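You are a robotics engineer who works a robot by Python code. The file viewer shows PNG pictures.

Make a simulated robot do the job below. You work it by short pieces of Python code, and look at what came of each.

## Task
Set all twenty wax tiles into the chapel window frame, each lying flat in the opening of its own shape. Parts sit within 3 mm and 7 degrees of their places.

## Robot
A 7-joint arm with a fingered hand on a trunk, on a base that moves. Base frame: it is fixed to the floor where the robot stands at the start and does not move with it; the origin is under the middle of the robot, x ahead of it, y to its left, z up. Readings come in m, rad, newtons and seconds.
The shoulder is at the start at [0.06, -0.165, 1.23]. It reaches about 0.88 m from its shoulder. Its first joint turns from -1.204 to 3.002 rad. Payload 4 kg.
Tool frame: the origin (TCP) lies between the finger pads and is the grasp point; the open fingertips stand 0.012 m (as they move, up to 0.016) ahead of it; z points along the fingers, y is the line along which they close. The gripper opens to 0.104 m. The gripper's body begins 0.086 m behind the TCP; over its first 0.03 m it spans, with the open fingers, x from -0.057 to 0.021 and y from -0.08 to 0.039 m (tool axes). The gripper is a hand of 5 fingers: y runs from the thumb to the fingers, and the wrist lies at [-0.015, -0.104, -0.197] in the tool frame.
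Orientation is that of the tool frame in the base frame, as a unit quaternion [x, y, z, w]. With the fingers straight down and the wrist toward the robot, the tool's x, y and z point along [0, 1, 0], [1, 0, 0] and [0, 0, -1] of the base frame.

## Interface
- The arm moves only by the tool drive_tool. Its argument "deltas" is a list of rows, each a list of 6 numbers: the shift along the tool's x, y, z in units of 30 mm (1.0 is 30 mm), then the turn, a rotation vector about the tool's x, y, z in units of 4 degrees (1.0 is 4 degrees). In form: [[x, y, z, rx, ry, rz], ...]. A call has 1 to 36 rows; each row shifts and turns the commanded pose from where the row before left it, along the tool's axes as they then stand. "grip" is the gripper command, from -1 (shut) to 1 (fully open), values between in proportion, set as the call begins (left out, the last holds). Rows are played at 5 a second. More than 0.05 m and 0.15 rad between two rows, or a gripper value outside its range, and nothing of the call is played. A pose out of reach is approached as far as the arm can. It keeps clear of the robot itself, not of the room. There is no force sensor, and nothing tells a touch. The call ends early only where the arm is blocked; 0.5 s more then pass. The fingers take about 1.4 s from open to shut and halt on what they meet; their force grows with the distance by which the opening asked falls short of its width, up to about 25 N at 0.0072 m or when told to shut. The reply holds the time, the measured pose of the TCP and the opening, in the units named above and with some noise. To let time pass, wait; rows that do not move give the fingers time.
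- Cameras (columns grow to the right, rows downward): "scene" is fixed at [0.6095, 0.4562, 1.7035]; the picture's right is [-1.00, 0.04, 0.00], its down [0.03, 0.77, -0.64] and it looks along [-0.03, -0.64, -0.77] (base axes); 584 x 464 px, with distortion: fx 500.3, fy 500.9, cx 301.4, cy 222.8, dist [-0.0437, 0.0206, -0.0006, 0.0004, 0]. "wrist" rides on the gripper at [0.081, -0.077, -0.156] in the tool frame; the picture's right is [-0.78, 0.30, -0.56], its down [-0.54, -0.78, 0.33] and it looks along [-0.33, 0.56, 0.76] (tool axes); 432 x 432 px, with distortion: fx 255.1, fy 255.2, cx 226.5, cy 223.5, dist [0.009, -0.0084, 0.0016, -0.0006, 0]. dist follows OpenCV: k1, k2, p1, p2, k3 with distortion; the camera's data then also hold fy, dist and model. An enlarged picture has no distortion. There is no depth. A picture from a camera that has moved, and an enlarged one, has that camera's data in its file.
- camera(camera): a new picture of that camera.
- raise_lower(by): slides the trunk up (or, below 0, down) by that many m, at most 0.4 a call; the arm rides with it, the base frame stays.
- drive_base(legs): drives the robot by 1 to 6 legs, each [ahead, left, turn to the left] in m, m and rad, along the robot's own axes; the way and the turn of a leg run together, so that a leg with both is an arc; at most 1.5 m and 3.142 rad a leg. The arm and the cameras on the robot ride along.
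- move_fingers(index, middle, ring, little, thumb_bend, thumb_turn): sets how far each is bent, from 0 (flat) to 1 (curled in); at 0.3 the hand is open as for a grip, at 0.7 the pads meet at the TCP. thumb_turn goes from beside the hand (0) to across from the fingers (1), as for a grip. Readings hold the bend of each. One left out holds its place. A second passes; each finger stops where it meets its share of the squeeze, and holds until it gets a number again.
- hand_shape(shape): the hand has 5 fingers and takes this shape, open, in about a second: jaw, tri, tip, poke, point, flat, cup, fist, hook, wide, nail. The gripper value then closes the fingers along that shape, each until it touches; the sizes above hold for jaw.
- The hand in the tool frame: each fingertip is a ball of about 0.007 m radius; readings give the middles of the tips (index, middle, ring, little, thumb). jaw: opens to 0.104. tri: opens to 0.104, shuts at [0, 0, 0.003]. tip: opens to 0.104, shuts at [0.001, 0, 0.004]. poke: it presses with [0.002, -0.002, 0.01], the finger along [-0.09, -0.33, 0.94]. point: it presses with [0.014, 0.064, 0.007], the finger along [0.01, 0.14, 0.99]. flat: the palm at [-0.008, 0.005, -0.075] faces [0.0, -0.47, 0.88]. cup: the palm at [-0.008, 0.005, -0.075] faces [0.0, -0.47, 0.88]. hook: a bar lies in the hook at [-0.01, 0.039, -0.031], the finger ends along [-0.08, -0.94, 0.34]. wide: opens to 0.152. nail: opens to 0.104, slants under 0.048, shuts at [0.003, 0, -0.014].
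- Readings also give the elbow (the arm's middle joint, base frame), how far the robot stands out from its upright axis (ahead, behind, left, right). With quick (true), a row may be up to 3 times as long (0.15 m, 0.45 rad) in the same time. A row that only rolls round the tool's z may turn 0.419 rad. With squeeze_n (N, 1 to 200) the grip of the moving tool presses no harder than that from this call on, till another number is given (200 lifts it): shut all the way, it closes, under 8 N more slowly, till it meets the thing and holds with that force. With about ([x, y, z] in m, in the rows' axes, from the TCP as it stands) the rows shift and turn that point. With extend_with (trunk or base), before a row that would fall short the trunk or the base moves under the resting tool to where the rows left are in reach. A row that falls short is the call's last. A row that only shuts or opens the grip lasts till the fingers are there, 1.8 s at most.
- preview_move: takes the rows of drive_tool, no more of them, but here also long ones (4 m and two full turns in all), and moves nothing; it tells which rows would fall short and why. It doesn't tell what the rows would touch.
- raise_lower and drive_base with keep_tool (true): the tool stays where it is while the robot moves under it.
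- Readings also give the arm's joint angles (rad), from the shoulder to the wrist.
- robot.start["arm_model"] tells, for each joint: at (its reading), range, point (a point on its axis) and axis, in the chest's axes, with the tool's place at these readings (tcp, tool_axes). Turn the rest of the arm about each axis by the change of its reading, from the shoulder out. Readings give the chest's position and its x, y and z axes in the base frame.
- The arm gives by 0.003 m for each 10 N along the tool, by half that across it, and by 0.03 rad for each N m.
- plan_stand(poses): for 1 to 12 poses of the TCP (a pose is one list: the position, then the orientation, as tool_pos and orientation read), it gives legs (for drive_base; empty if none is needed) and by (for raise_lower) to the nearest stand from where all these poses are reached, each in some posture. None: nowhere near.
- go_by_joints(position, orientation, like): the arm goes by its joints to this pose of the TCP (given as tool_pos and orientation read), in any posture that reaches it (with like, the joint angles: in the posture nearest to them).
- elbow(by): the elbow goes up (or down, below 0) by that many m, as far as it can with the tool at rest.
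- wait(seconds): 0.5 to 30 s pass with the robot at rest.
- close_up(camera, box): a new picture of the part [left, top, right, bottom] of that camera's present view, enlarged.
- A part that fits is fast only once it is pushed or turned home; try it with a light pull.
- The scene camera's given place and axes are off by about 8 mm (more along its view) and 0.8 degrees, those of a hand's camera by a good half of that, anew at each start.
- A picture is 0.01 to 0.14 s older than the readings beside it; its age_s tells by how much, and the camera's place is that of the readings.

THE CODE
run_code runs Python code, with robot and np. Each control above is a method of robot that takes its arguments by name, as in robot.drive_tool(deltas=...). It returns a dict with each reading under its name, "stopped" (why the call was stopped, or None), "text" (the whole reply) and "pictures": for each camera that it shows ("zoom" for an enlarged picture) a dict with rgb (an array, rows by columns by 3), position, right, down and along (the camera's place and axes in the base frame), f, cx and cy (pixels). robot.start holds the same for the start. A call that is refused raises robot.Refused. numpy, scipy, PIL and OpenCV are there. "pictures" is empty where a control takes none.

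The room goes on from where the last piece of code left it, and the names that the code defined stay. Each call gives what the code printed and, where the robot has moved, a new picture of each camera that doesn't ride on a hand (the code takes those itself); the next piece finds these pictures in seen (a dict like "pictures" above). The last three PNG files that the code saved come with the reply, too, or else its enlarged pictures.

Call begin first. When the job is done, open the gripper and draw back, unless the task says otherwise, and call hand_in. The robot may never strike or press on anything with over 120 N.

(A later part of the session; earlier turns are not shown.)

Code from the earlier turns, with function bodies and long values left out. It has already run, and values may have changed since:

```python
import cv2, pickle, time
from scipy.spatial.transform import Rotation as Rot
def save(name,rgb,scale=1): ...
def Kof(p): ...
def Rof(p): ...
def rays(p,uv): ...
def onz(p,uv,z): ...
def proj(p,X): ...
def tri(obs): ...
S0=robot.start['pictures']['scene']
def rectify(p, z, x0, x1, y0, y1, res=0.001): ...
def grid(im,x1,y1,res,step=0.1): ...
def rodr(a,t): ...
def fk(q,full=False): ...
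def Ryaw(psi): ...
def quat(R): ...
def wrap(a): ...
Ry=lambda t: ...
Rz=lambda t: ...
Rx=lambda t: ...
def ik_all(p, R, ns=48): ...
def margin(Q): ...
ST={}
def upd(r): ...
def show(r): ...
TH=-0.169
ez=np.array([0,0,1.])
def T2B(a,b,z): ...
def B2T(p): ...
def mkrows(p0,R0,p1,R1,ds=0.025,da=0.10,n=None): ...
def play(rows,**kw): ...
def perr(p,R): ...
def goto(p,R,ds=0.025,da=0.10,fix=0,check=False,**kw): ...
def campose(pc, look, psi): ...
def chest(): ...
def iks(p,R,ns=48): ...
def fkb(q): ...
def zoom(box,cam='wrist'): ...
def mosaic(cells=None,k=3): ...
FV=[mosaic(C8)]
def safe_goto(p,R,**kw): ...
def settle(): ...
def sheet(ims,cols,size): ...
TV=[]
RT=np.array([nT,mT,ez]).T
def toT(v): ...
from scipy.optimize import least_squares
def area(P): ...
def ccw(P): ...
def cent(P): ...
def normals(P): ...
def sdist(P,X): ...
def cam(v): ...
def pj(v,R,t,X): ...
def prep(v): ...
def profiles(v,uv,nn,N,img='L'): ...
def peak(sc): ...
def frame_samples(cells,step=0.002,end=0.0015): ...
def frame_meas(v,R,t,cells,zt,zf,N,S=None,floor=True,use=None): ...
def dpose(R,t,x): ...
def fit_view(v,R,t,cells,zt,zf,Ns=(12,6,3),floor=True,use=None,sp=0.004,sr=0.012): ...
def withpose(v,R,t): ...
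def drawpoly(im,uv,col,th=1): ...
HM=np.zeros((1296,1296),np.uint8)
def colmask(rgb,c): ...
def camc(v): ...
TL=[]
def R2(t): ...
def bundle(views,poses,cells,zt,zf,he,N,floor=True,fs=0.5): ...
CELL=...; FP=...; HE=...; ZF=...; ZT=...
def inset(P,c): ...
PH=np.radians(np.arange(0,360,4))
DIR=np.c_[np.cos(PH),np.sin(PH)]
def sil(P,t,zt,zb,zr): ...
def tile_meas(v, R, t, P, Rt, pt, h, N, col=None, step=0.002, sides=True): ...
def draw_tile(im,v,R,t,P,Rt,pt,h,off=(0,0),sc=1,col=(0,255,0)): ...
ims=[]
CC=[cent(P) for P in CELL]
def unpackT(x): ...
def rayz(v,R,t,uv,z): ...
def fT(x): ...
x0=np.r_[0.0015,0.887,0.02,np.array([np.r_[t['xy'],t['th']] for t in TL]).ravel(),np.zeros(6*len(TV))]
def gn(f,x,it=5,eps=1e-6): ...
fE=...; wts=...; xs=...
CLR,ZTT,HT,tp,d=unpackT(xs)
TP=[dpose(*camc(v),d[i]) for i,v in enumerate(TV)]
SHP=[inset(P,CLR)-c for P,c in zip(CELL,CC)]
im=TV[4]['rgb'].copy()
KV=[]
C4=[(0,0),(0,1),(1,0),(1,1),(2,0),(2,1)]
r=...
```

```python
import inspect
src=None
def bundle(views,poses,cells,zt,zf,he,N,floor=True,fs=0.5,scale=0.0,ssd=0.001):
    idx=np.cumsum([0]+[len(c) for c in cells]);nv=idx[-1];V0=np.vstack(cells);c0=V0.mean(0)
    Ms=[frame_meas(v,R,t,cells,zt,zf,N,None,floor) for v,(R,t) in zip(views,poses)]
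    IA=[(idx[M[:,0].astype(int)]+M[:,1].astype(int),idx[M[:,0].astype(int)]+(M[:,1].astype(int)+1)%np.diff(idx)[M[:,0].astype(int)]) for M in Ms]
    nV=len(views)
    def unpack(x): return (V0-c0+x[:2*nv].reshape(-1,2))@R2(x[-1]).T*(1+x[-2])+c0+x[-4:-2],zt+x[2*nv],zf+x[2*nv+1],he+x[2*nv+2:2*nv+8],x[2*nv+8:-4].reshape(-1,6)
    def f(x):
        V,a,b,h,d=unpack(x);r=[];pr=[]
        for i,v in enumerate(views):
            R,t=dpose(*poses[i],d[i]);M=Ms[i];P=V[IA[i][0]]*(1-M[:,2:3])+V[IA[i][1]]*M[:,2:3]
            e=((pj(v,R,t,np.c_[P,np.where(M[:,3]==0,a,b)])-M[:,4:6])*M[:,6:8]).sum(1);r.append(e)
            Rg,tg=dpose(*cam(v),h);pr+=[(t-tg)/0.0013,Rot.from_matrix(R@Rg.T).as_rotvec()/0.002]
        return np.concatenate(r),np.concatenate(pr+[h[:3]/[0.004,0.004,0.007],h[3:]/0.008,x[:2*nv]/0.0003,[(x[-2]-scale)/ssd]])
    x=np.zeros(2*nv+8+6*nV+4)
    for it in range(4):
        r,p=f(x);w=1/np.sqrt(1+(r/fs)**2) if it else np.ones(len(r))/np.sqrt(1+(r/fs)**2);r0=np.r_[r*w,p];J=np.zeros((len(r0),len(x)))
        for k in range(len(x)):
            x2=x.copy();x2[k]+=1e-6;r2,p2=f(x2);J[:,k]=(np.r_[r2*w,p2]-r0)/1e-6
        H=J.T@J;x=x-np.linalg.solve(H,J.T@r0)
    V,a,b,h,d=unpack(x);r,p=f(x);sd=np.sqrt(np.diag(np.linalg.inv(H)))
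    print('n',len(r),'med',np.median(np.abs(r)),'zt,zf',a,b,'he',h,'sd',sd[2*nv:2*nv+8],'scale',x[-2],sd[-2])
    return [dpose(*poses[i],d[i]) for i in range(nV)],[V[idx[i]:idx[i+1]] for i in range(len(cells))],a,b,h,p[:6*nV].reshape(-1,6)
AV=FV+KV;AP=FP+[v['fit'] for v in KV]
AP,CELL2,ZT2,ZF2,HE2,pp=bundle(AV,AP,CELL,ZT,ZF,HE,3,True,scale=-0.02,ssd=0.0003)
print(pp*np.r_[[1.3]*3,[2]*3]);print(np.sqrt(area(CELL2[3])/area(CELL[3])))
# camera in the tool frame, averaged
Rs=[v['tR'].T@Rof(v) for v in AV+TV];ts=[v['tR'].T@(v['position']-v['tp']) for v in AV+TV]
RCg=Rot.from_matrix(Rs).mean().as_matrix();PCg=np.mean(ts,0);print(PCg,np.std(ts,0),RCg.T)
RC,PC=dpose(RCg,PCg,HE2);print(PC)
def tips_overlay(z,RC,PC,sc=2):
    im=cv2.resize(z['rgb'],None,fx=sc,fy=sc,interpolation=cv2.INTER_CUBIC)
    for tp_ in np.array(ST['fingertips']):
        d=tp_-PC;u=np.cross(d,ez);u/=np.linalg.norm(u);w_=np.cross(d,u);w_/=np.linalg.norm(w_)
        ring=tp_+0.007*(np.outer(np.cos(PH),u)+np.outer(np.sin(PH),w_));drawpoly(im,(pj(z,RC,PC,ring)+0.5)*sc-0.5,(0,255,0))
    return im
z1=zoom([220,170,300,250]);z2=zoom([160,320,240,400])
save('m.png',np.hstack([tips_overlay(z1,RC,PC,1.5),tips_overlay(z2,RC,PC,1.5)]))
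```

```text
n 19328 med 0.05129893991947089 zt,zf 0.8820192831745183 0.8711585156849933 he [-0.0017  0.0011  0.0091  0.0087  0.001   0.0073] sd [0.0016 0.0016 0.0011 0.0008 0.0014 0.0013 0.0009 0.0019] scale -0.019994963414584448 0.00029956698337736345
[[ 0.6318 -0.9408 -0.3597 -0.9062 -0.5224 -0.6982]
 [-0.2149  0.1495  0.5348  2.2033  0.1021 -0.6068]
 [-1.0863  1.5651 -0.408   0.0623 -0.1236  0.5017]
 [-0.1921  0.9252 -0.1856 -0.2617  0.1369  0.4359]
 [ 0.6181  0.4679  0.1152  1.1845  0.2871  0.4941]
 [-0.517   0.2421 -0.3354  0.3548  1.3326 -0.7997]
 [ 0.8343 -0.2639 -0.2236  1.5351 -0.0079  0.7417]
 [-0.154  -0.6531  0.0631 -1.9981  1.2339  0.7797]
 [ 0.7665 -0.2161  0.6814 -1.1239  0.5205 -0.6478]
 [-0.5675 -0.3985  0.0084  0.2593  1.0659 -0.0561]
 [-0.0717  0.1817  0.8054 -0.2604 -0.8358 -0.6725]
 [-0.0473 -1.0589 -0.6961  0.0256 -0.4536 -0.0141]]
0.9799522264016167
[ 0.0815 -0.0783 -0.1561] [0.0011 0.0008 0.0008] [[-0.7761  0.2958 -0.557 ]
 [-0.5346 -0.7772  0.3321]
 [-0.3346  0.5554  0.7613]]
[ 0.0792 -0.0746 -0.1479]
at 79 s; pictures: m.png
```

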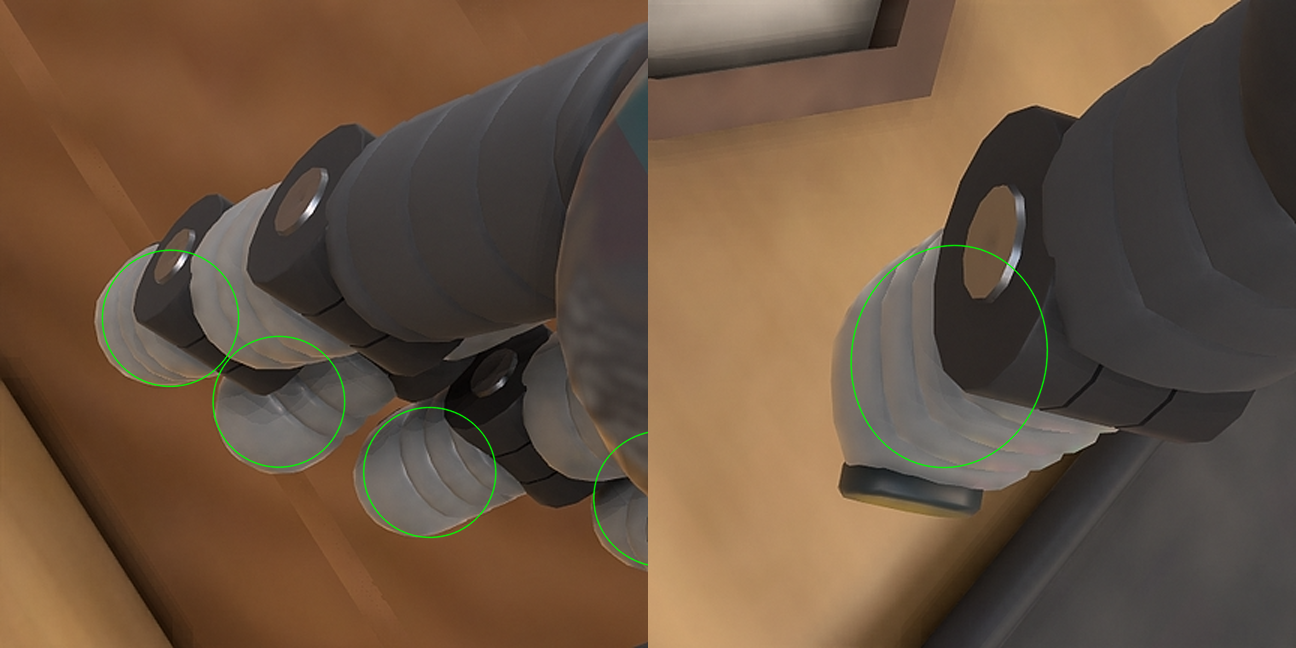

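```python
HEold=HE.copy();CELL,ZT,ZF,HE=CELL2,ZT2,ZF2,HE2;CC=[cent(P) for P in CELL]
c0_,zt_,h_,tp,d=unpackT(xs)
xs2=np.r_[0.0008,0.8875,0.019,tp.ravel(),np.zeros(6*len(TV))]
xs2,r,J=gn(fT,xs2,3);print(xs2[:3]);xs=xs2
for it,N in enumerate((5,3,3)):
    c0,zt,h0,tp,d=unpackT(xs);CP=[dpose(*camc(v),d[i]) for i,v in enumerate(TV)];MS=[]
    for i,t in enumerate(TL):
        for q in t['d']:
            M,nn=tile_meas(TV[q['v']],*CP[q['v']],inset(CELL[t['k']],c0)-CC[t['k']],Rz(tp[i,2]),np.r_[tp[i,:2],zt],h0,N);MS.append((i,q['v'],M[M[:,0]<3],nn))
    for _ in range(3):
        wts=1/np.sqrt(1+(fE(xs,True)/0.7)**2);xs,r,J=gn(fE,xs,1)
    print(xs[:3],np.median(np.abs(fE(xs,True))))
print(xs[63:].reshape(-1,6)*1000)
CLR,ZTT,HT,tp,d=unpackT(xs)
for i,t in enumerate(TL): t['xy']=tp[i,:2].copy();t['th']=wrap(tp[i,2])
SHP=[inset(P,CLR)-c for P,c in zip(CELL,CC)]
safe_goto(T2B(0.62,0.02,1.0),Ryaw(TH+np.radians(0)))
ims=[];ims2=[]
for sh in ('tri','tip','nail'):
    upd(robot.hand_shape(shape=sh))
    for g in (1,0.3,0,-0.2,-0.4,-1):
        r=upd(robot.drive_tool(deltas=[[0]*6],grip=g));settle();print(sh,g,ST['grip_width'],ST['bend'],ST['fingertips'])
        if g==-0.2:
            ims.append(zoom([120,150,360,390])['rgb']);c=proj(S0,ST['p']+[0,0,0.03])[0];ims2.append(zoom([c[0]-50,c[1]-50,c[0]+50,c[1]+50],'scene')['rgb'][:,60:524])
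save('m.png',np.vstack([sheet(ims,3,432),sheet(ims2,3,432)]))
```

```text
[0.0009 0.8855 0.0183]
[0.0007 0.8851 0.0188] 0.14355729460961072
[0.0007 0.8851 0.0188] 0.11457408806715544
[0.0007 0.8851 0.0188] 0.11389279712160501
[[ 0.1632 -0.7509  0.479   2.7792  1.1276  0.4231]
 [ 0.7719 -0.1153  0.9439  1.2254 -1.2979  1.4489]
 [ 0.5012 -0.1986 -1.0198  1.994  -0.3382 -0.2042]
 [ 0.4243  0.5464 -0.147   0.2066 -0.1498  0.4772]
 [-1.2286 -0.0583  0.9819  0.9805 -0.1827 -0.6786]
 [ 0.8094 -0.7993 -0.8919 -0.7281 -0.545  -0.0829]
 [-0.9517  0.0846 -0.6276  1.4854  0.4702 -0.5495]
 [ 0.5822  1.0517  0.1932  2.3528  0.2515  0.1441]]
tri 1 0.102 [0.31, 0.3, 0.95, 0.96, 0.3, 0.97] [[0.0083, 0.0576, 0.0027], [-0.0094, 0.0588, 0.0042], [-0.0248, -0.0072, -0.0548], [-0.0363, -0.0078, -0.0616], [0.0001, -0.0597, 0.0024]]
tri 0.3 0.0677 [0.44, 0.44, 0.95, 0.96, 0.44, 0.99] [[0.0092, 0.0395, 0.0042], [-0.0085, 0.0412, 0.0038], [-0.0248, -0.0072, -0.0548], [-0.0361, -0.0078, -0.0618], [-0.0002, -0.0411, 0.0025]]
tri 0 0.052 [0.5, 0.5, 0.95, 0.96, 0.51, 1.0] [[0.0095, 0.032, 0.0036], [-0.0093, 0.0331, 0.004], [-0.024, -0.0073, -0.0553], [-0.0361, -0.0078, -0.0618], [-0.0004, -0.0346, 0.0029]]
tri -0.2 0.0423 [0.54, 0.54, 0.95, 0.96, 0.54, 1.0] [[0.0093, 0.0276, 0.0043], [-0.009, 0.0285, 0.0035], [-0.0244, -0.0069, -0.0547], [-0.0361, -0.0078, -0.0618], [0.0001, -0.0291, 0.0023]]
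tri -0.4 0.0315 [0.58, 0.58, 0.95, 0.96, 0.57, 1.0] [[0.0068, 0.0223, 0.0042], [-0.009, 0.023, 0.0039], [-0.0244, -0.0069, -0.0547], [-0.0361, -0.0078, -0.0618], [0.0004, -0.0231, 0.0023]]
tri -1 0.0 [0.71, 0.72, 0.98, 0.99, 0.72, 1.0] [[0.0072, 0.0021, 0.0043], [-0.0095, 0.0008, 0.0033], [-0.0253, -0.0069, -0.0602], [-0.0355, -0.0074, -0.0656], [-0.0007, -0.0012, 0.0023]]
tip 1 0.0985 [0.3, 0.93, 0.95, 0.96, 0.33, 0.97] [[0.0003, 0.0579, 0.0022], [-0.0096, -0.0036, -0.0469], [-0.0254, -0.0076, -0.0555], [-0.0362, -0.0078, -0.0617], [0.0, -0.0582, 0.0022]]
tip 0.3 0.0675 [0.43, 0.93, 0.95, 0.96, 0.43, 1.0] [[0.0001, 0.0424, 0.0044], [-0.0096, -0.0036, -0.0469], [-0.0254, -0.0076, -0.0555], [-0.0362, -0.0078, -0.0617], [-0.0004, -0.0424, 0.0034]]
tip 0 0.0515 [0.5, 0.93, 0.95, 0.96, 0.5, 1.0] [[0.0004, 0.0328, 0.0043], [-0.0096, -0.0036, -0.0469], [-0.0241, -0.0071, -0.0548], [-0.0362, -0.0078, -0.0617], [-0.0005, -0.0344, 0.0038]]
tip -0.2 0.0413 [0.54, 0.93, 0.95, 0.96, 0.55, 1.0] [[-0.0004, 0.0277, 0.0045], [-0.0096, -0.0036, -0.0469], [-0.0256, -0.0071, -0.055], [-0.0362, -0.0078, -0.0617], [-0.0003, -0.0284, 0.0036]]
tip -0.4 0.0305 [0.58, 0.93, 0.95, 0.96, 0.59, 1.0] [[-0.0003, 0.0217, 0.0045], [-0.0084, -0.0037, -0.0473], [-0.0256, -0.0071, -0.055], [-0.0362, -0.0083, -0.0609], [0.0004, -0.0231, 0.0035]]
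tip -1 0.0 [0.7, 0.98, 1.0, 1.0, 0.7, 1.0] [[0.002, 0.003, 0.0038], [-0.0097, -0.0039, -0.0552], [-0.0257, -0.0067, -0.0621], [-0.0364, -0.0069, -0.0693], [-0.0032, -0.0029, 0.0016]]
nail 1 0.0942 [0.33, 0.93, 0.95, 0.96, 0.34, 0.98] [[0.0001, 0.0542, 0.0044], [-0.0095, -0.0047, -0.0461], [-0.0252, -0.0072, -0.0552], [-0.0363, -0.0092, -0.0619], [-0.0005, -0.0588, 0.0017]]
nail 0.3 0.0712 [0.56, 0.97, 0.99, 1.0, 0.53, 1.0] [[0.0011, 0.0243, 0.003], [-0.0089, -0.0034, -0.053], [-0.0246, -0.0071, -0.0609], [-0.036, -0.007, -0.0666], [0.0007, -0.0251, 0.0014]]
nail 0 0.0524 [0.56, 0.93, 0.95, 0.96, 0.38, 1.0] [[-0.0006, 0.033, -0.011], [-0.009, -0.0049, -0.0466], [-0.0244, -0.0069, -0.0547], [-0.0367, -0.0081, -0.063], [-0.0005, -0.0342, -0.0118]]
nail -0.2 0.0415 [0.64, 0.93, 0.95, 0.96, 0.42, 1.0] [[0.0004, 0.0286, -0.0147], [-0.009, -0.0049, -0.0466], [-0.0244, -0.0069, -0.0547], [-0.0358, -0.008, -0.062], [0.0013, -0.0293, -0.0152]]
nail -0.4 0.0311 [0.7, 0.93, 0.95, 0.96, 0.5, 1.0] [[0.0014, 0.0227, -0.0138], [-0.009, -0.0049, -0.0466], [-0.0244, -0.0069, -0.0547], [-0.036, -0.008, -0.0603], [0.0018, -0.024, -0.0148]]
nail -1 0.0003 [0.77, 0.96, 0.98, 0.99, 0.52, 1.0] [[0.0043, 0.0044, -0.0144], [-0.009, -0.0035, -0.0514], [-0.0247, -0.0067, -0.0599], [-0.0361, -0.0076, -0.0666], [0.0019, -0.0058, -0.0149]]
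at 115 s; pictures: scene, m.png
```

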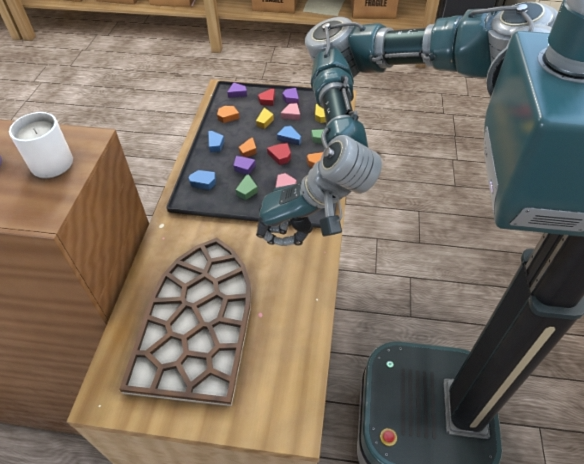

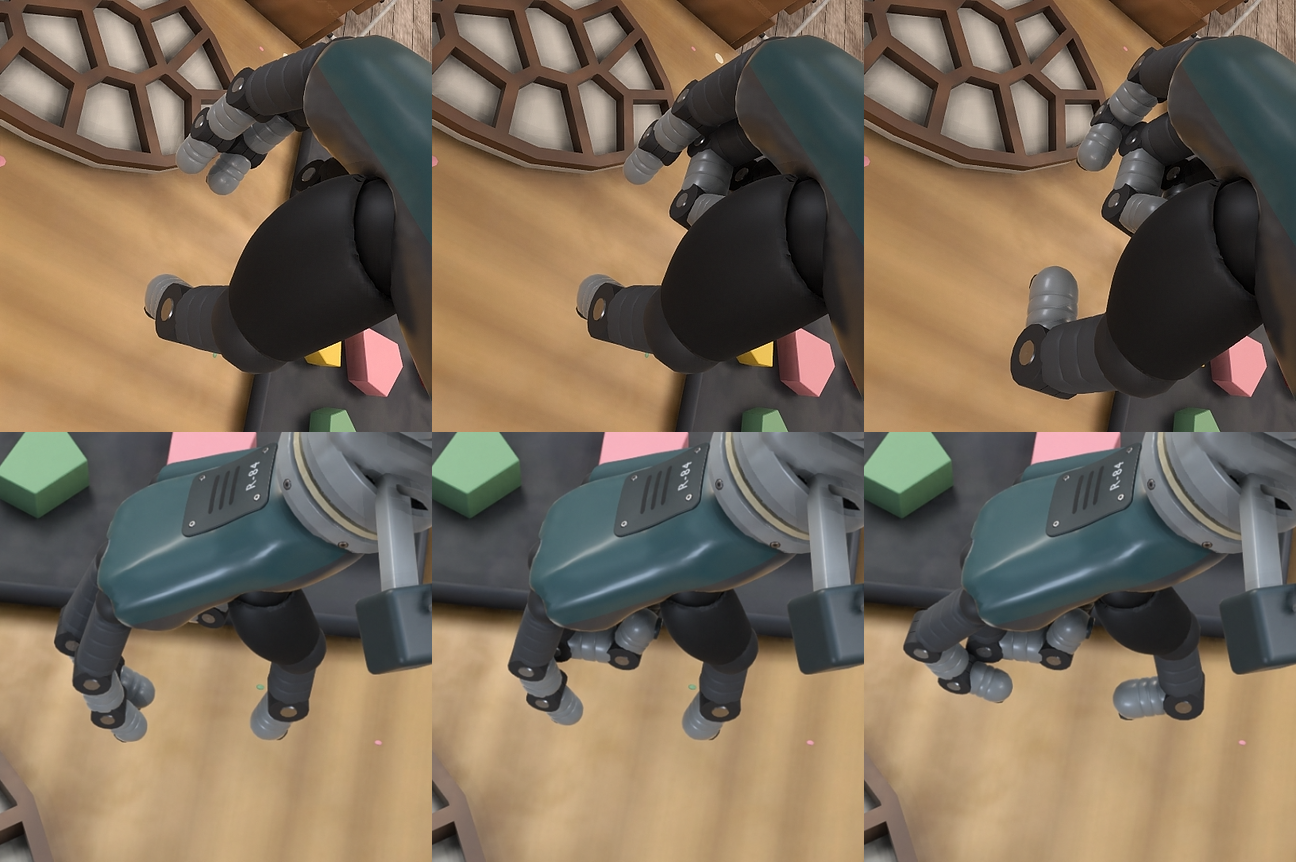

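```python
upd(robot.hand_shape(shape='tri'))
def pdist(P,X):
    X=np.atleast_2d(X)[:,:2];Q=np.roll(P,-1,0);d=Q-P
    t=(((X[:,None]-P)*d).sum(2)/(d*d).sum(1)).clip(0,1);D=np.linalg.norm(X[:,None]-(P+t[...,None]*d),axis=2).min(1)
    return np.where(sdist(P,X)<0,-D,D)
def contact(P,x,sgn,r):
    # ball at lateral x coming from the sgn*y side; returns y of its middle, normal angle, margin to the face's ends
    n,L=normals(P);best=None
    for e in range(len(P)):
        if n[e,1]*sgn<0.3: continue
        y=((n[e]@P[e]+r)-n[e,0]*x)/n[e,1];c=np.array([x,y])-r*n[e];s=(c-P[e])@(P[(e+1)%len(P)]-P[e])/L[e]
        # nearly straight corners do not count as ends
        m0=s+(L[e-1] if n[e]@n[e-1]>0.96 else 0);m1=L[e]-s+(L[(e+1)%len(P)] if n[e]@n[(e+1)%len(P)]>0.96 else 0)
        if -0.001<=s<=L[e]+0.001 and (best is None or min(m0,m1)>best[2]): best=(y,np.arctan2(n[e,0],n[e,1]*sgn),min(m0,m1),e)
    return best
def tool2(psi): return Ryaw(psi)[:2,:2]   # columns: tool x, tool y in the base plane
def grasps(k):
    out=[]
    for ps in range(-180,180,3):
        A=tool2(TH+np.radians(ps));P=ccw(SHP[k]@A)
        for x0 in np.arange(-0.008,0.0081,0.001):
            cs=[contact(P,x0+0.009,1,0.007),contact(P,x0-0.009,1,0.007),contact(P,x0,-1,0.0078)]
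            if any(c is None for c in cs): continue
            an=np.degrees([c[1] for c in cs]);mg=min(c[2] for c in cs)
            if mg<0.003 or np.abs(an).max()>36: continue
            yf=(cs[0][0]+cs[1][0])/2;y0=(yf+cs[2][0])/2+0.0005
            tips=np.array([[x0+0.009,cs[0][0]],[x0-0.009,cs[1][0]],[x0,cs[2][0]]])
            net=abs((an[0]+an[1])/2+an[2])/2   # wedge that drives the tile out sideways
            cost=np.abs(an).max()*0.6+net*0.6+max(0,0.006-mg)*2500+abs(x0)*700+abs(cs[0][0]-cs[1][0])*500
            out.append(dict(ps=ps,x0=x0,y0=y0,an=an,mg=mg,cost=cost,tips=tips@A.T,c=np.array([x0,y0])@A.T,w=max(cs[0][0],cs[1][0])-cs[2][0]-0.0148,net=net,same=cs[0][3]==cs[1][3]))
    return out
GR=[grasps(k) for k in range(20)]
def conflicts(k,g,op=0.003):
    u=tool2(TH+np.radians(g['ps']))[:,1];T=g['tips']+CC[k];T=np.vstack([T,T+op*np.array([u,u,-u])])
    return frozenset(j for j in range(20) if j!=k and pdist(SHP[j]+CC[j],T).min()<0.0085)
for k in range(20):
    for g in GR[k]: g['cf']=conflicts(k,g)
    G=sorted(GR[k],key=lambda g:g['cost']);sel=[]
    for g in G:
        if all(abs(wrap(np.radians(g['ps']-h['ps'])))>0.35 for h in sel): sel.append(g)
    ti=[t for t in TL if t['k']==k][0]
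    print(k,ti['c'],'th',round(np.degrees(ti['th'])),' | '.join('%d c%.0f %s w%.0f %s'%(g['ps'],g['cost'],np.round(g['an']).astype(int).tolist(),g['w']*1000,sorted(g['cf'])) for g in sel[:5]))
save('m.png',np.zeros((8,8,3),np.uint8))
```

```text
0 yellow th -85 0 c4 [1, 1, 4] w44 [1] | 177 c6 [-1, -1, -4] w44 [1] | 96 c12 [-5, -5, 1] w57 [5] | -21 c18 [22, 22, -17] w51 [1] | 156 c22 [20, 20, -25] w53 [1]
1 red th 94 102 c16 [-11, -11, -10] w43 [4] | -9 c17 [5, 5, -10] w53 [0, 2] | -162 c32 [23, 23, 22] w46 [0, 3] | 123 c34 [-32, -32, 11] w51 [4] | 15 c37 [-19, -19, -26] w41 [0, 3]
2 blue th -75 81 c13 [10, 10, 8] w36 [7] | -99 c16 [-8, -8, -10] w35 [7] | -174 c17 [-4, -4, 7] w61 [1] | -120 c26 [13, 13, -31] w41 [7] | -72 c27 [32, -35, 17] w35 [3, 7]
3 green th 52 147 c15 [-7, -7, -9] w43 [2, 4] | 30 c17 [11, 11, 12] w41 [1, 7] | 9 c27 [32, -33, -9] w41 [1, 4, 7] | 168 c27 [30, -28, 12] w43 [2, 4, 7] | -126 c29 [35, -36, 13] w38 [1, 6, 7]
4 orange th 160 -30 c10 [-7, -7, -6] w45 [3, 5] | 135 c17 [21, -23, -8] w43 [1, 3, 5] | 84 c20 [28, -27, 4] w50 [0, 1, 9] | -129 c21 [29, -28, -6] w50 [0, 6, 9] | 63 c23 [-6, -6, -17] w50 [0, 9]
5 blue th 76 -99 c15 [-3, -3, -15] w58 [0, 10] | -18 c26 [19, 19, 19] w40 [4] | 18 c27 [-17, -17, -14] w44 [9] | 162 c28 [-19, -19, -19] w38 [4] | 111 c48 [32, 32, 33] w51 [4, 10]
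6 pink th 148 -150 c8 [4, 4, 7] w44 [4, 8] | -36 c9 [-6, -6, -5] w48 [7, 9] | 84 c18 [5, 5, 11] w50 [3, 11] | 21 c19 [2, 2, -13] w45 [4, 8] | 120 c28 [29, -31, -18] w48 [3, 7, 9]
7 purple th 15 -171 c12 [-8, -8, -10] w39 [3] | -6 c18 [25, -25, -7] w36 [3, 6] | 87 c18 [-14, -14, -12] w46 [2, 8] | -93 c20 [12, 12, 14] w46 [2, 8] | 165 c26 [16, 16, 16] w39 [6]
8 red th -168 -87 c10 [-7, -7, -6] w42 [7, 12] | 93 c14 [6, 6, 7] w40 [7, 12] | 18 c23 [16, 16, 17] w47 [6] | -66 c27 [17, -28, 15] w44 [7, 11, 12] | -165 c28 [-14, -14, -19] w43 [6]
9 yellow th 29 -144 c4 [2, 2, 4] w48 [5, 11] | -33 c12 [8, 8, 9] w43 [6, 10] | 144 c13 [-6, -6, -11] w43 [6, 10] | 57 c21 [23, -25, 19] w49 [4, 5, 11] | -54 c30 [29, 29, -12] w49 [6, 10]
10 green th 62 -90 c15 [11, 11, 12] w39 [5, 13] | 168 c19 [-13, -13, -13] w47 [9] | 90 c20 [-12, -12, -11] w37 [5, 13] | 69 c27 [9, 9, -32] w43 [5, 13] | -9 c28 [10, 10, 16] w44 [9]
11 orange th -110 -51 c5 [3, 3, -2] w44 [8, 14] | 51 c23 [-13, -13, -12] w50 [9, 15] | -162 c29 [-21, -21, -20] w44 [9, 12] | 147 c30 [30, -16, 15] w43 [8, 12, 14] | 111 c30 [20, -22, -21] w46 [6, 8, 14]
12 purple th 77 -180 c3 [1, 1, 3] w36 [11] | 0 c3 [-3, -3, -1] w36 [11] | -84 c13 [8, 8, 10] w45 [8, 15] | 93 c13 [-7, -7, -11] w45 [8, 15] | -159 c20 [-12, -20, 24] w42 [11]
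13 pink th 95 0 c9 [-7, -7, -6] w45 [14] | -99 c27 [-20, -20, -20] w43 [10, 16] | 81 c27 [20, 20, 20] w43 [10, 16] | -21 c28 [14, 14, -27] w49 [14] | -153 c38 [34, -21, 29] w48 [14, 16]
14 blue th -48 132 c3 [0, 0, -3] w40 [11, 16] | -45 c3 [0, 0, 3] w40 [11, 16] | -66 c19 [21, 21, -18] w46 [11, 16] | 60 c20 [19, -17, 0] w59 [9, 10, 18] | 111 c20 [21, 21, -24] w47 [11, 16]
15 red th 97 -156 c5 [1, 1, 2] w52 [14] | 114 c16 [-10, -10, -13] w46 [12, 18] | -63 c16 [10, 10, 13] w46 [12, 18] | 42 c20 [22, -20, 17] w52 [11, 14] | -177 c21 [22, 6, -19] w55 [14]
16 yellow th 94 -111 c9 [5, 5, 8] w31 [13, 17] | 66 c10 [-5, -5, -8] w31 [13, 17] | 147 c18 [-12, -12, -10] w52 [14] | 45 c24 [16, 16, -29] w37 [13, 17] | -132 c24 [26, 26, -13] w37 [13, 17]
17 purple th 30 -24 c22 [-16, -16, -17] w48 [18] | -126 c26 [-17, -17, -20] w40 [16, 19] | 57 c26 [17, 17, 20] w40 [16, 19] | 105 c49 [-31, -31, -35] w45 [16] | -72 c53 [32, 32, 34] w40 [16]
18 green th 154 120 c12 [7, 7, 9] w36 [15, 19] | -63 c12 [-6, -6, -10] w36 [15, 19] | -84 c26 [15, 15, -31] w42 [15, 19] | -135 c26 [-4, -4, -16] w58 [14] | 141 c26 [-14, -14, 30] w41 [15, 19]
19 orange th 91 120 c13 [-9, -9, -5] w41 [18] | -132 c14 [10, 10, 11] w34 [17] | 45 c19 [-8, -8, -13] w32 [17] | 18 c23 [19, 19, -25] w45 [17] | -57 c24 [2, 2, 12] w39 [18]
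at 116 s; pictures: scene, m.png
```

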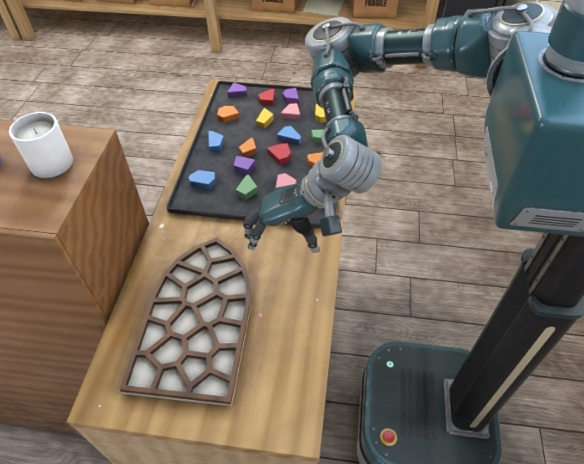

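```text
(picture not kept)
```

```python
v=FV[0];R,t=AP[0];d=np.c_[(np.array([[660,15],[611,268.]])-[v['cx'],v['cy']])/v['f'],np.ones(2)]@R.T;npl=np.cross(*d)
ds=rays(S0,[(57,233)])[0];X=S0['position']+ds*((t-S0['position'])@npl)/(ds@npl);print('cabinet corner',B2T(X),B2T(onz(S0,[(116,129)],X[2])[0]))
print('table back edge',[B2T(p) for p in rayz(v,R,t,np.array([[611,268.],[890,452],[222,25],[5,1195]]),0.864)])
print('candle',B2T(onz(S0,[(48,165)],X[2])[0]))
CP=[dpose(*camc(v),unpackT(xs)[4][i]) for i,v in enumerate(TV)]
res=0.0007;acc=None
for i in (3,6,4,2,5,1,0):
    vv=withpose(TV[i],*CP[i]);vv['rgb']=TV[i]['rgb']*((HM==0)&TV[i]['valid'])[...,None].astype(np.uint8)
    im=rectify(toT(vv),0.872,0.50,0.96,-0.70,-0.08,res);m=cv2.erode((im.sum(2)>12).astype(np.uint8),np.ones((5,5)))>0
    if acc is None: acc=im*m[...,None].astype(np.uint8)
    else: acc[m]=im[m]
acc=grid(acc,0.96,-0.08,res,0.05)
for t in TL:
    T=(SHP[t['k']]@R2(t['th']).T+t['xy'])@RT[:2,:2];uv=np.c_[(-0.08-T[:,1])/res,(0.96-T[:,0])/res];drawpoly(acc,uv,(255,255,255));cv2.putText(acc,str(t['k']),tuple(int(a) for a in uv.mean(0)-[10,-5]),0,0.6,(0,0,0),2)
save('m.png',acc)
```

```text
cabinet corner [0.9369 0.1503 1.1336] [ 0.9349 -0.0853  1.1336]
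table back edge [array([0.9424, 0.138 , 0.864 ]), array([ 0.9397, -0.0248,  0.864 ]), array([0.9399, 0.3282, 0.864 ]), array([0.5174, 0.1469, 0.864 ])]
candle [1.0147 0.0161 1.1336]
at 116 s; pictures: m.png
```

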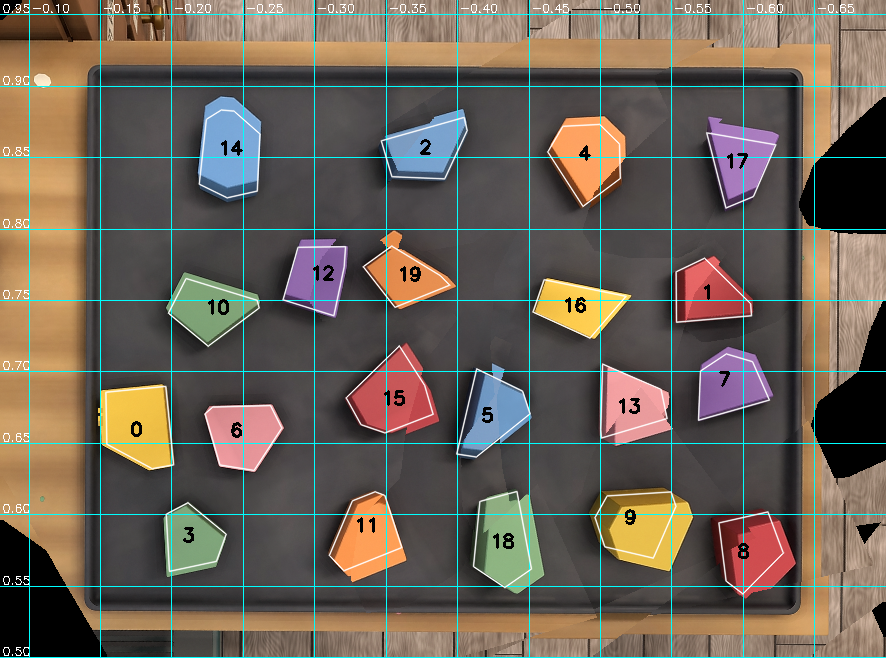

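```python
TK={t['k']:t for t in TL}
HS=np.array([[0.081,-0.077,-0.156,0.035],[0.09,-0.09,-0.18,0.03],[-0.015,-0.104,-0.197,0.065],[-0.01,-0.06,-0.14,0.05],[0.012,0.05,-0.04,0.016],[-0.012,0.05,-0.04,0.016],[0.005,0.025,-0.09,0.025],[-0.04,0.025,-0.09,0.025],[0,-0.05,-0.05,0.018]])
def cab_clear(p,R):
    X=(HS[:,:3]@R.T+p)@RT
    d=np.c_[(0.937-X[:,0]).clip(0),np.maximum(-0.115-X[:,1],X[:,1]-0.155).clip(0),(X[:,2]-1.14).clip(0)]
    return (np.linalg.norm(d,axis=1)-HS[:,3]).min()
def feas(dx,dy,psi,H=1.30,z=0.89):
    o=9
    for zz in (z,z+0.06):
        Q,E=ik_all(np.array([dx,dy,zz-H]),Ryaw(psi),36)
        if not len(Q): return -1
        ok=(Q[:,5]<0)&(E[:,2]+H>1.05)&(Q[:,3]>0.6)&(E[:,1]<-0.17)&(Q[:,0]>0.2)
        if not ok.any(): return -1
        o=min(o,margin(Q[ok]).max())
    return o
for dx in (0.35,0.45,0.55,0.64):
    for dy in (-0.4,-0.3,-0.2,-0.1,0.0,0.1):
        print(dx,'%5.1f'%dy,''.join(('#' if m>0.3 else '+' if m>0.12 else '.')+('|' if ps in(-100,-10,80) else '') for ps in range(-180,180,10) for m in [feas(dx,dy,np.radians(ps))]))
def tray_clear(k,g,op=0.005):
    t=TK[k];u=tool2(TH+np.radians(g['ps']))[:,1]
    ymax=g['w']/2+0.0074+op;A=tool2(TH+np.radians(g['ps']))
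    T=np.vstack([g['tips'],g['c']+np.array([[0.009,ymax],[-0.009,ymax],[0,-ymax]])@A.T])@R2(t['th']).T+t['xy'];TT=T@RT[:2,:2]
    rim=min(TT[:,0].min()-0.541,0.906-TT[:,0].max(),TT[:,1].min()+0.633,-0.148-TT[:,1].max())
    return rim>0.0095,frozenset(j for j in range(20) if j!=k and pdist(SHP[j]@R2(TK[j]['th']).T+TK[j]['xy'],T).min()<0.0125)
for k in range(20):
    for g in GR[k]:
        g['cab']=cab_clear(np.r_[CC[k]+g['c'],0.895],Ryaw(TH+np.radians(g['ps'])))
        g['pk']=np.degrees(wrap(np.radians(g['ps'])+TK[k]['th']));g['rim'],g['tcf']=tray_clear(k,g)
save('m.png',np.zeros((8,8,3),np.uint8))
```

```text
0.35  -0.4 +.....+++|#+++..++#|#######.+|.#######+
0.35  -0.3 ##++.....|+++......|...+...#.|+########
0.35  -0.2 #####++..|..+......|....+++##|#########
0.35  -0.1 #######++|....+....|.....++++|#########
0.35   0.0 #######++|.....++++|+...+++++|#########
0.35   0.1 #........|........+|##++++###|#########
0.45  -0.4 +....++##|#######.+|+########|#########
0.45  -0.3 ++.....++|#########|#########|#########
0.45  -0.2 ##++.....|++####+++|+########|#########
0.45  -0.1 ####++...|.++#####+|++#######|#########
0.45   0.0 ####++...|..++#####|#########|#########
0.45   0.1 .........|......+##|#########|########.
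0.55  -0.4 ...+#####|#########|#########|.........
0.55  -0.3 .....++##|#########|#########|####.....
0.55  -0.2 +......++|#########|#########|########+
0.55  -0.1 ++......+|+########|#########|#########
0.55   0.0 .........|.+#######|#########|#######..
0.55   0.1 .........|.......##|#########|####.....
0.64  -0.4 ........#|#########|#####....|.........
0.64  -0.3 .......##|#########|#######..|.........
0.64  -0.2 .......##|#########|#########|.........
0.64  -0.1 .........|#########|#########|#........
0.64   0.0 .........|....#####|#########|#........
0.64   0.1 .........|.........|#########|.........
at 116 s; pictures: m.png
```

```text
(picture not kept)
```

```python
import random
def ypen(y): return max(0,y-100)*0.15+max(0,-55-y)*0.15
OPT=[]
for k in range(20):
    aT=B2T(np.r_[TK[k]['xy'],0])[0];hi=105 if aT>0.8 else 128;lo=-85
    D={}
    for g in GR[k]:
        hp=108 if B2T(np.r_[CC[k],0])[0]>0.82 else 135
        if not(-85<=g['ps']<=hp and g['cab']>0.012): continue
        c=g['cost']+ypen(g['ps'])
        direct=lo<=g['pk']<=hi and g['rim']
        for key,cc in ([((g['cf'],g['tcf'],True),c+ypen(g['pk']))] if direct else [])+[((g['cf'],frozenset(),False),c+10)]:
            if key not in D or D[key][0]>cc: D[key]=(cc,g)
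    OPT.append([(v[0],sum(1<<j for j in key[0]),sum(1<<j for j in key[1]),key[2],v[1]) for key,v in D.items()])
def evalorder(o,placed0=0,ret=False):
    pl=placed0;tot=0;out=[]
    for k in o:
        b=min(((c+(14+3*bin(cf&pl).count('1') if cf&pl else 0),d,g) for c,cf,tcf,d,g in OPT[k] if not(tcf&~pl)),key=lambda x:x[0]);tot+=b[0];out.append((k,)+b+([j for j in b[2]['cf'] if pl>>j&1],));pl|=1<<k
    return out if ret else tot
best=None
for rs in range(4):
    random.seed(rs);o=list(range(20));random.shuffle(o);c=evalorder(o)
    for it in range(12000):
        T=6*(1-it/12000)+0.1;o2=o[:];x=o2.pop(random.randrange(20));o2.insert(random.randrange(20),x);c2=evalorder(o2)
        if c2<c or random.random()<np.exp((c-c2)/T): o,c=o2,c2
        if best is None or c<best[0]: best=(c,o[:])
    print(c,best[0])
for k,c,d,g,cf in evalorder(best[1],ret=True): print(k,TK[k]['c'],'direct' if d else 'REGRASP','pick',round(g['pk']),'place',g['ps'],'cost',round(g['cost']),np.round(g['an']),'mg',round(g['mg']*1000,1),'x0',round(g['x0']*1000),'w',round(g['w']*1000),'conf',cf,'needs empty',sorted(g['cf']),'tray',sorted(g['tcf']))
save('m.png',np.zeros((8,8,3),np.uint8))
```

```text
429.1356723262746 429.1356723262744
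429.17281984680477 429.1356723262744
429.1356723262745 429.1356723262744
429.17281984680466 429.1356723262744
0 yellow REGRASP pick -85 place 0 cost 4 [1. 1. 4.] mg 10.7 x0 0 w 44 conf [] needs empty [1] tray []
15 red direct pick 34 place -63 cost 16 [10. 10. 13.] mg 14.5 x0 0 w 46 conf [] needs empty [12, 18] tray []
12 purple direct pick 74 place -3 cost 4 [ 0.  0. -4.] mg 8.2 x0 0 w 36 conf [] needs empty [11] tray []
11 orange REGRASP pick -161 place -51 cost 5 [ 3.  3. -2.] mg 5.8 x0 4 w 44 conf [] needs empty [8, 14] tray []
16 yellow REGRASP pick 160 place 66 cost 10 [-5. -5. -8.] mg 7.1 x0 0 w 31 conf [] needs empty [13, 17] tray []
13 pink direct pick 95 place 0 cost 9 [-7. -7. -6.] mg 8.2 x0 0 w 45 conf [] needs empty [14] tray []
4 orange REGRASP pick 130 place -30 cost 10 [-7. -7. -6.] mg 6.4 x0 -1 w 45 conf [] needs empty [3, 5] tray []
19 orange direct pick 109 place 18 cost 23 [ 19.  19. -25.] mg 7.7 x0 4 w 45 conf [] needs empty [17] tray [12]
3 green direct pick 82 place 30 cost 17 [11. 11. 12.] mg 6.1 x0 2 w 41 conf [] needs empty [1, 7] tray []
14 blue direct pick 12 place 60 cost 20 [ 19. -17.  -0.] mg 3.4 x0 1 w 59 conf [] needs empty [9, 10, 18] tray []
8 red REGRASP pick -150 place 18 cost 23 [16. 16. 17.] mg 7.0 x0 0 w 47 conf [] needs empty [6] tray []
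17 purple direct pick 6 place -24 cost 22 [-16. -16. -17.] mg 9.6 x0 0 w 48 conf [] needs empty [18] tray []
10 green direct pick 53 place -9 cost 28 [10. 10. 16.] mg 4.3 x0 7 w 44 conf [] needs empty [9] tray []
18 green direct pick 94 place -60 cost 12 [-9. -9. -7.] mg 7.2 x0 0 w 37 conf [19, 15] needs empty [15, 19] tray []
1 red direct pick 85 place -9 cost 17 [  5.   5. -10.] mg 4.1 x0 6 w 53 conf [0] needs empty [0, 2] tray []
6 pink direct pick 112 place -36 cost 9 [-6. -6. -5.] mg 6.6 x0 -2 w 48 conf [] needs empty [7, 9] tray []
5 blue direct pick 94 place 18 cost 27 [-17. -17. -14.] mg 6.1 x0 -6 w 44 conf [] needs empty [9] tray [15]
2 blue direct pick 6 place 81 cost 13 [10. 10.  8.] mg 10.4 x0 0 w 36 conf [] needs empty [7] tray []
7 purple direct pick 9 place -6 cost 18 [ 25. -25.  -7.] mg 6.2 x0 -1 w 36 conf [3, 6] needs empty [3, 6] tray []
9 yellow direct pick -4 place -33 cost 12 [8. 8. 9.] mg 13.3 x0 0 w 43 conf [10, 6] needs empty [6, 10] tray []
at 116 s; pictures: m.png
```

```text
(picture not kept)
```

```python
ORDER=best[1];PLAN={k:(d,g) for k,c,d,g,cf in evalorder(ORDER,ret=True)}
safe_goto(T2B(0.60,-0.10,1.08),Ryaw(TH+np.radians(60)))
safe_goto(T2B(0.62,-0.15,1.10),Ryaw(TH+np.radians(115)));print(ST['joint angles'])
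w=robot.camera(camera='wrist')['pictures']['wrist'];save('w.png',w['rgb'],2)
SV=[zoom(b,'scene') for b in ([120,330,217,407],[150,335,247,412],[135,280,232,357],[165,280,262,357],[158,232,255,309])]
def fit_multi(vs,R,t,Ns=(12,6,3),sp=0.01,sr=0.02,use=None):
    S=frame_samples(CELL);R0,t0=R,t;x=np.zeros(6)
    for N in Ns:
        Ms=[frame_meas(v,R,t,CELL,ZT,ZF,N,S,N<7,use) for v in vs]
        def f(x):
            R_,t_=dpose(R0,t0,x);return np.r_[np.concatenate([((pj(v,R_,t_,M[:,8:11])-M[:,4:6])*M[:,6:8]).sum(1) for v,M in zip(vs,Ms)]),x[:3]/sp,x[3:]/sr]
        for fs in (max(1,N/3),0.6):x=least_squares(f,x,loss='cauchy',f_scale=fs,x_scale=[1e-3]*3+[3e-3]*3).x
        R,t=dpose(R0,t0,x)
    r=f(x)[:-6];return R,t,len(r),np.median(np.abs(r)),x
# coarse start from two outer corners of the openings
R,t=cam(SV[0]);im=SV[0]['rgb'].copy()
for P in CELL: drawpoly(im,pj(SV[0],R,t,np.c_[P,np.full(len(P),ZT)]),(0,255,0))
save('m.png',im)
```

```text
[1.489, 1.026, -1.473, 1.894, 2.136, -1.354, -1.203]
at 125 s; pictures: scene, w.png, m.png
```

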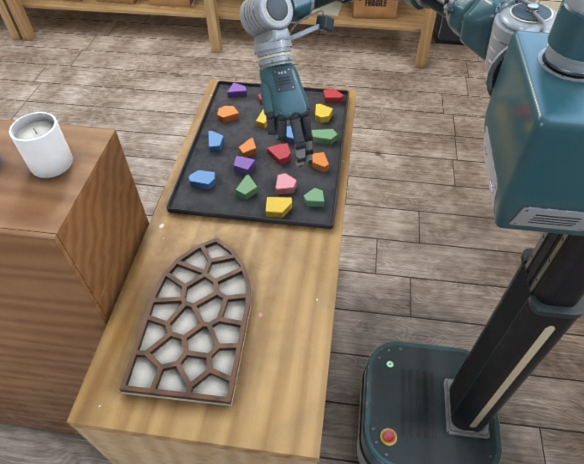

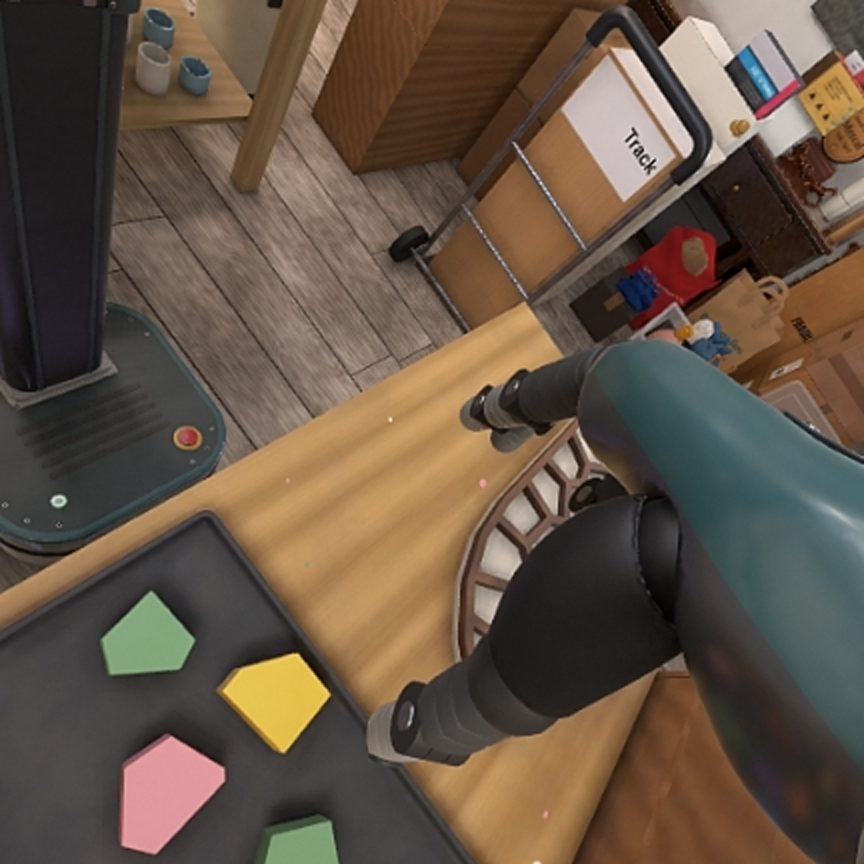

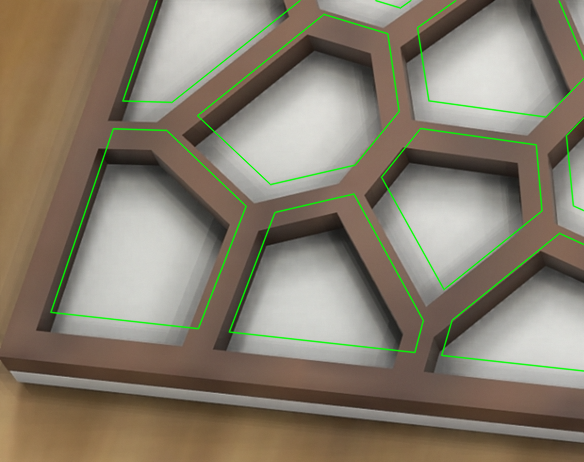

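```python
for nm,uv in dict(wheel=(205,130),truck=(235,165),leg=(123,96),cupboard=(179,87)).items(): print(nm,B2T(onz(w,[uv],0)[0]))
print('shelf',B2T(onz(w,[(62,64)],0.25)[0]))
R,t=cam(SV[0]);R=R@Rot.from_rotvec([19/SV[0]['f'],15.5/SV[0]['f'],0]).as_matrix()
R,t,n,e,x=fit_multi(SV,R,t,Ns=(12,8,5,3,3));print(n,e,x,t,Rot.from_matrix(cam(SV[0])[0].T@R).as_rotvec());SCR,SCT=R,t
ims=[]
for v in (SV[0],SV[4]):
    im=v['rgb'].copy()
    for P in CELL: drawpoly(im,pj(v,R,t,np.c_[P,np.full(len(P),ZT)]),(0,255,0))
    ims.append(im)
save('m.png',np.hstack(ims))
```

```text
wheel [0.0601 1.1645 0.    ]
truck [0.3849 1.2156 0.    ]
leg [-0.3061  0.7344  0.    ]
cupboard [-0.3001  1.1998  0.    ]
shelf [-0.3258  0.3666  0.25  ]
3413 0.10592610883596532 [ 0.0068 -0.0004 -0.0103  0.0013 -0.004   0.0028] [0.6031 0.4628 1.7117] [0.0077 0.0013 0.0028]
at 125 s; pictures: m.png
```

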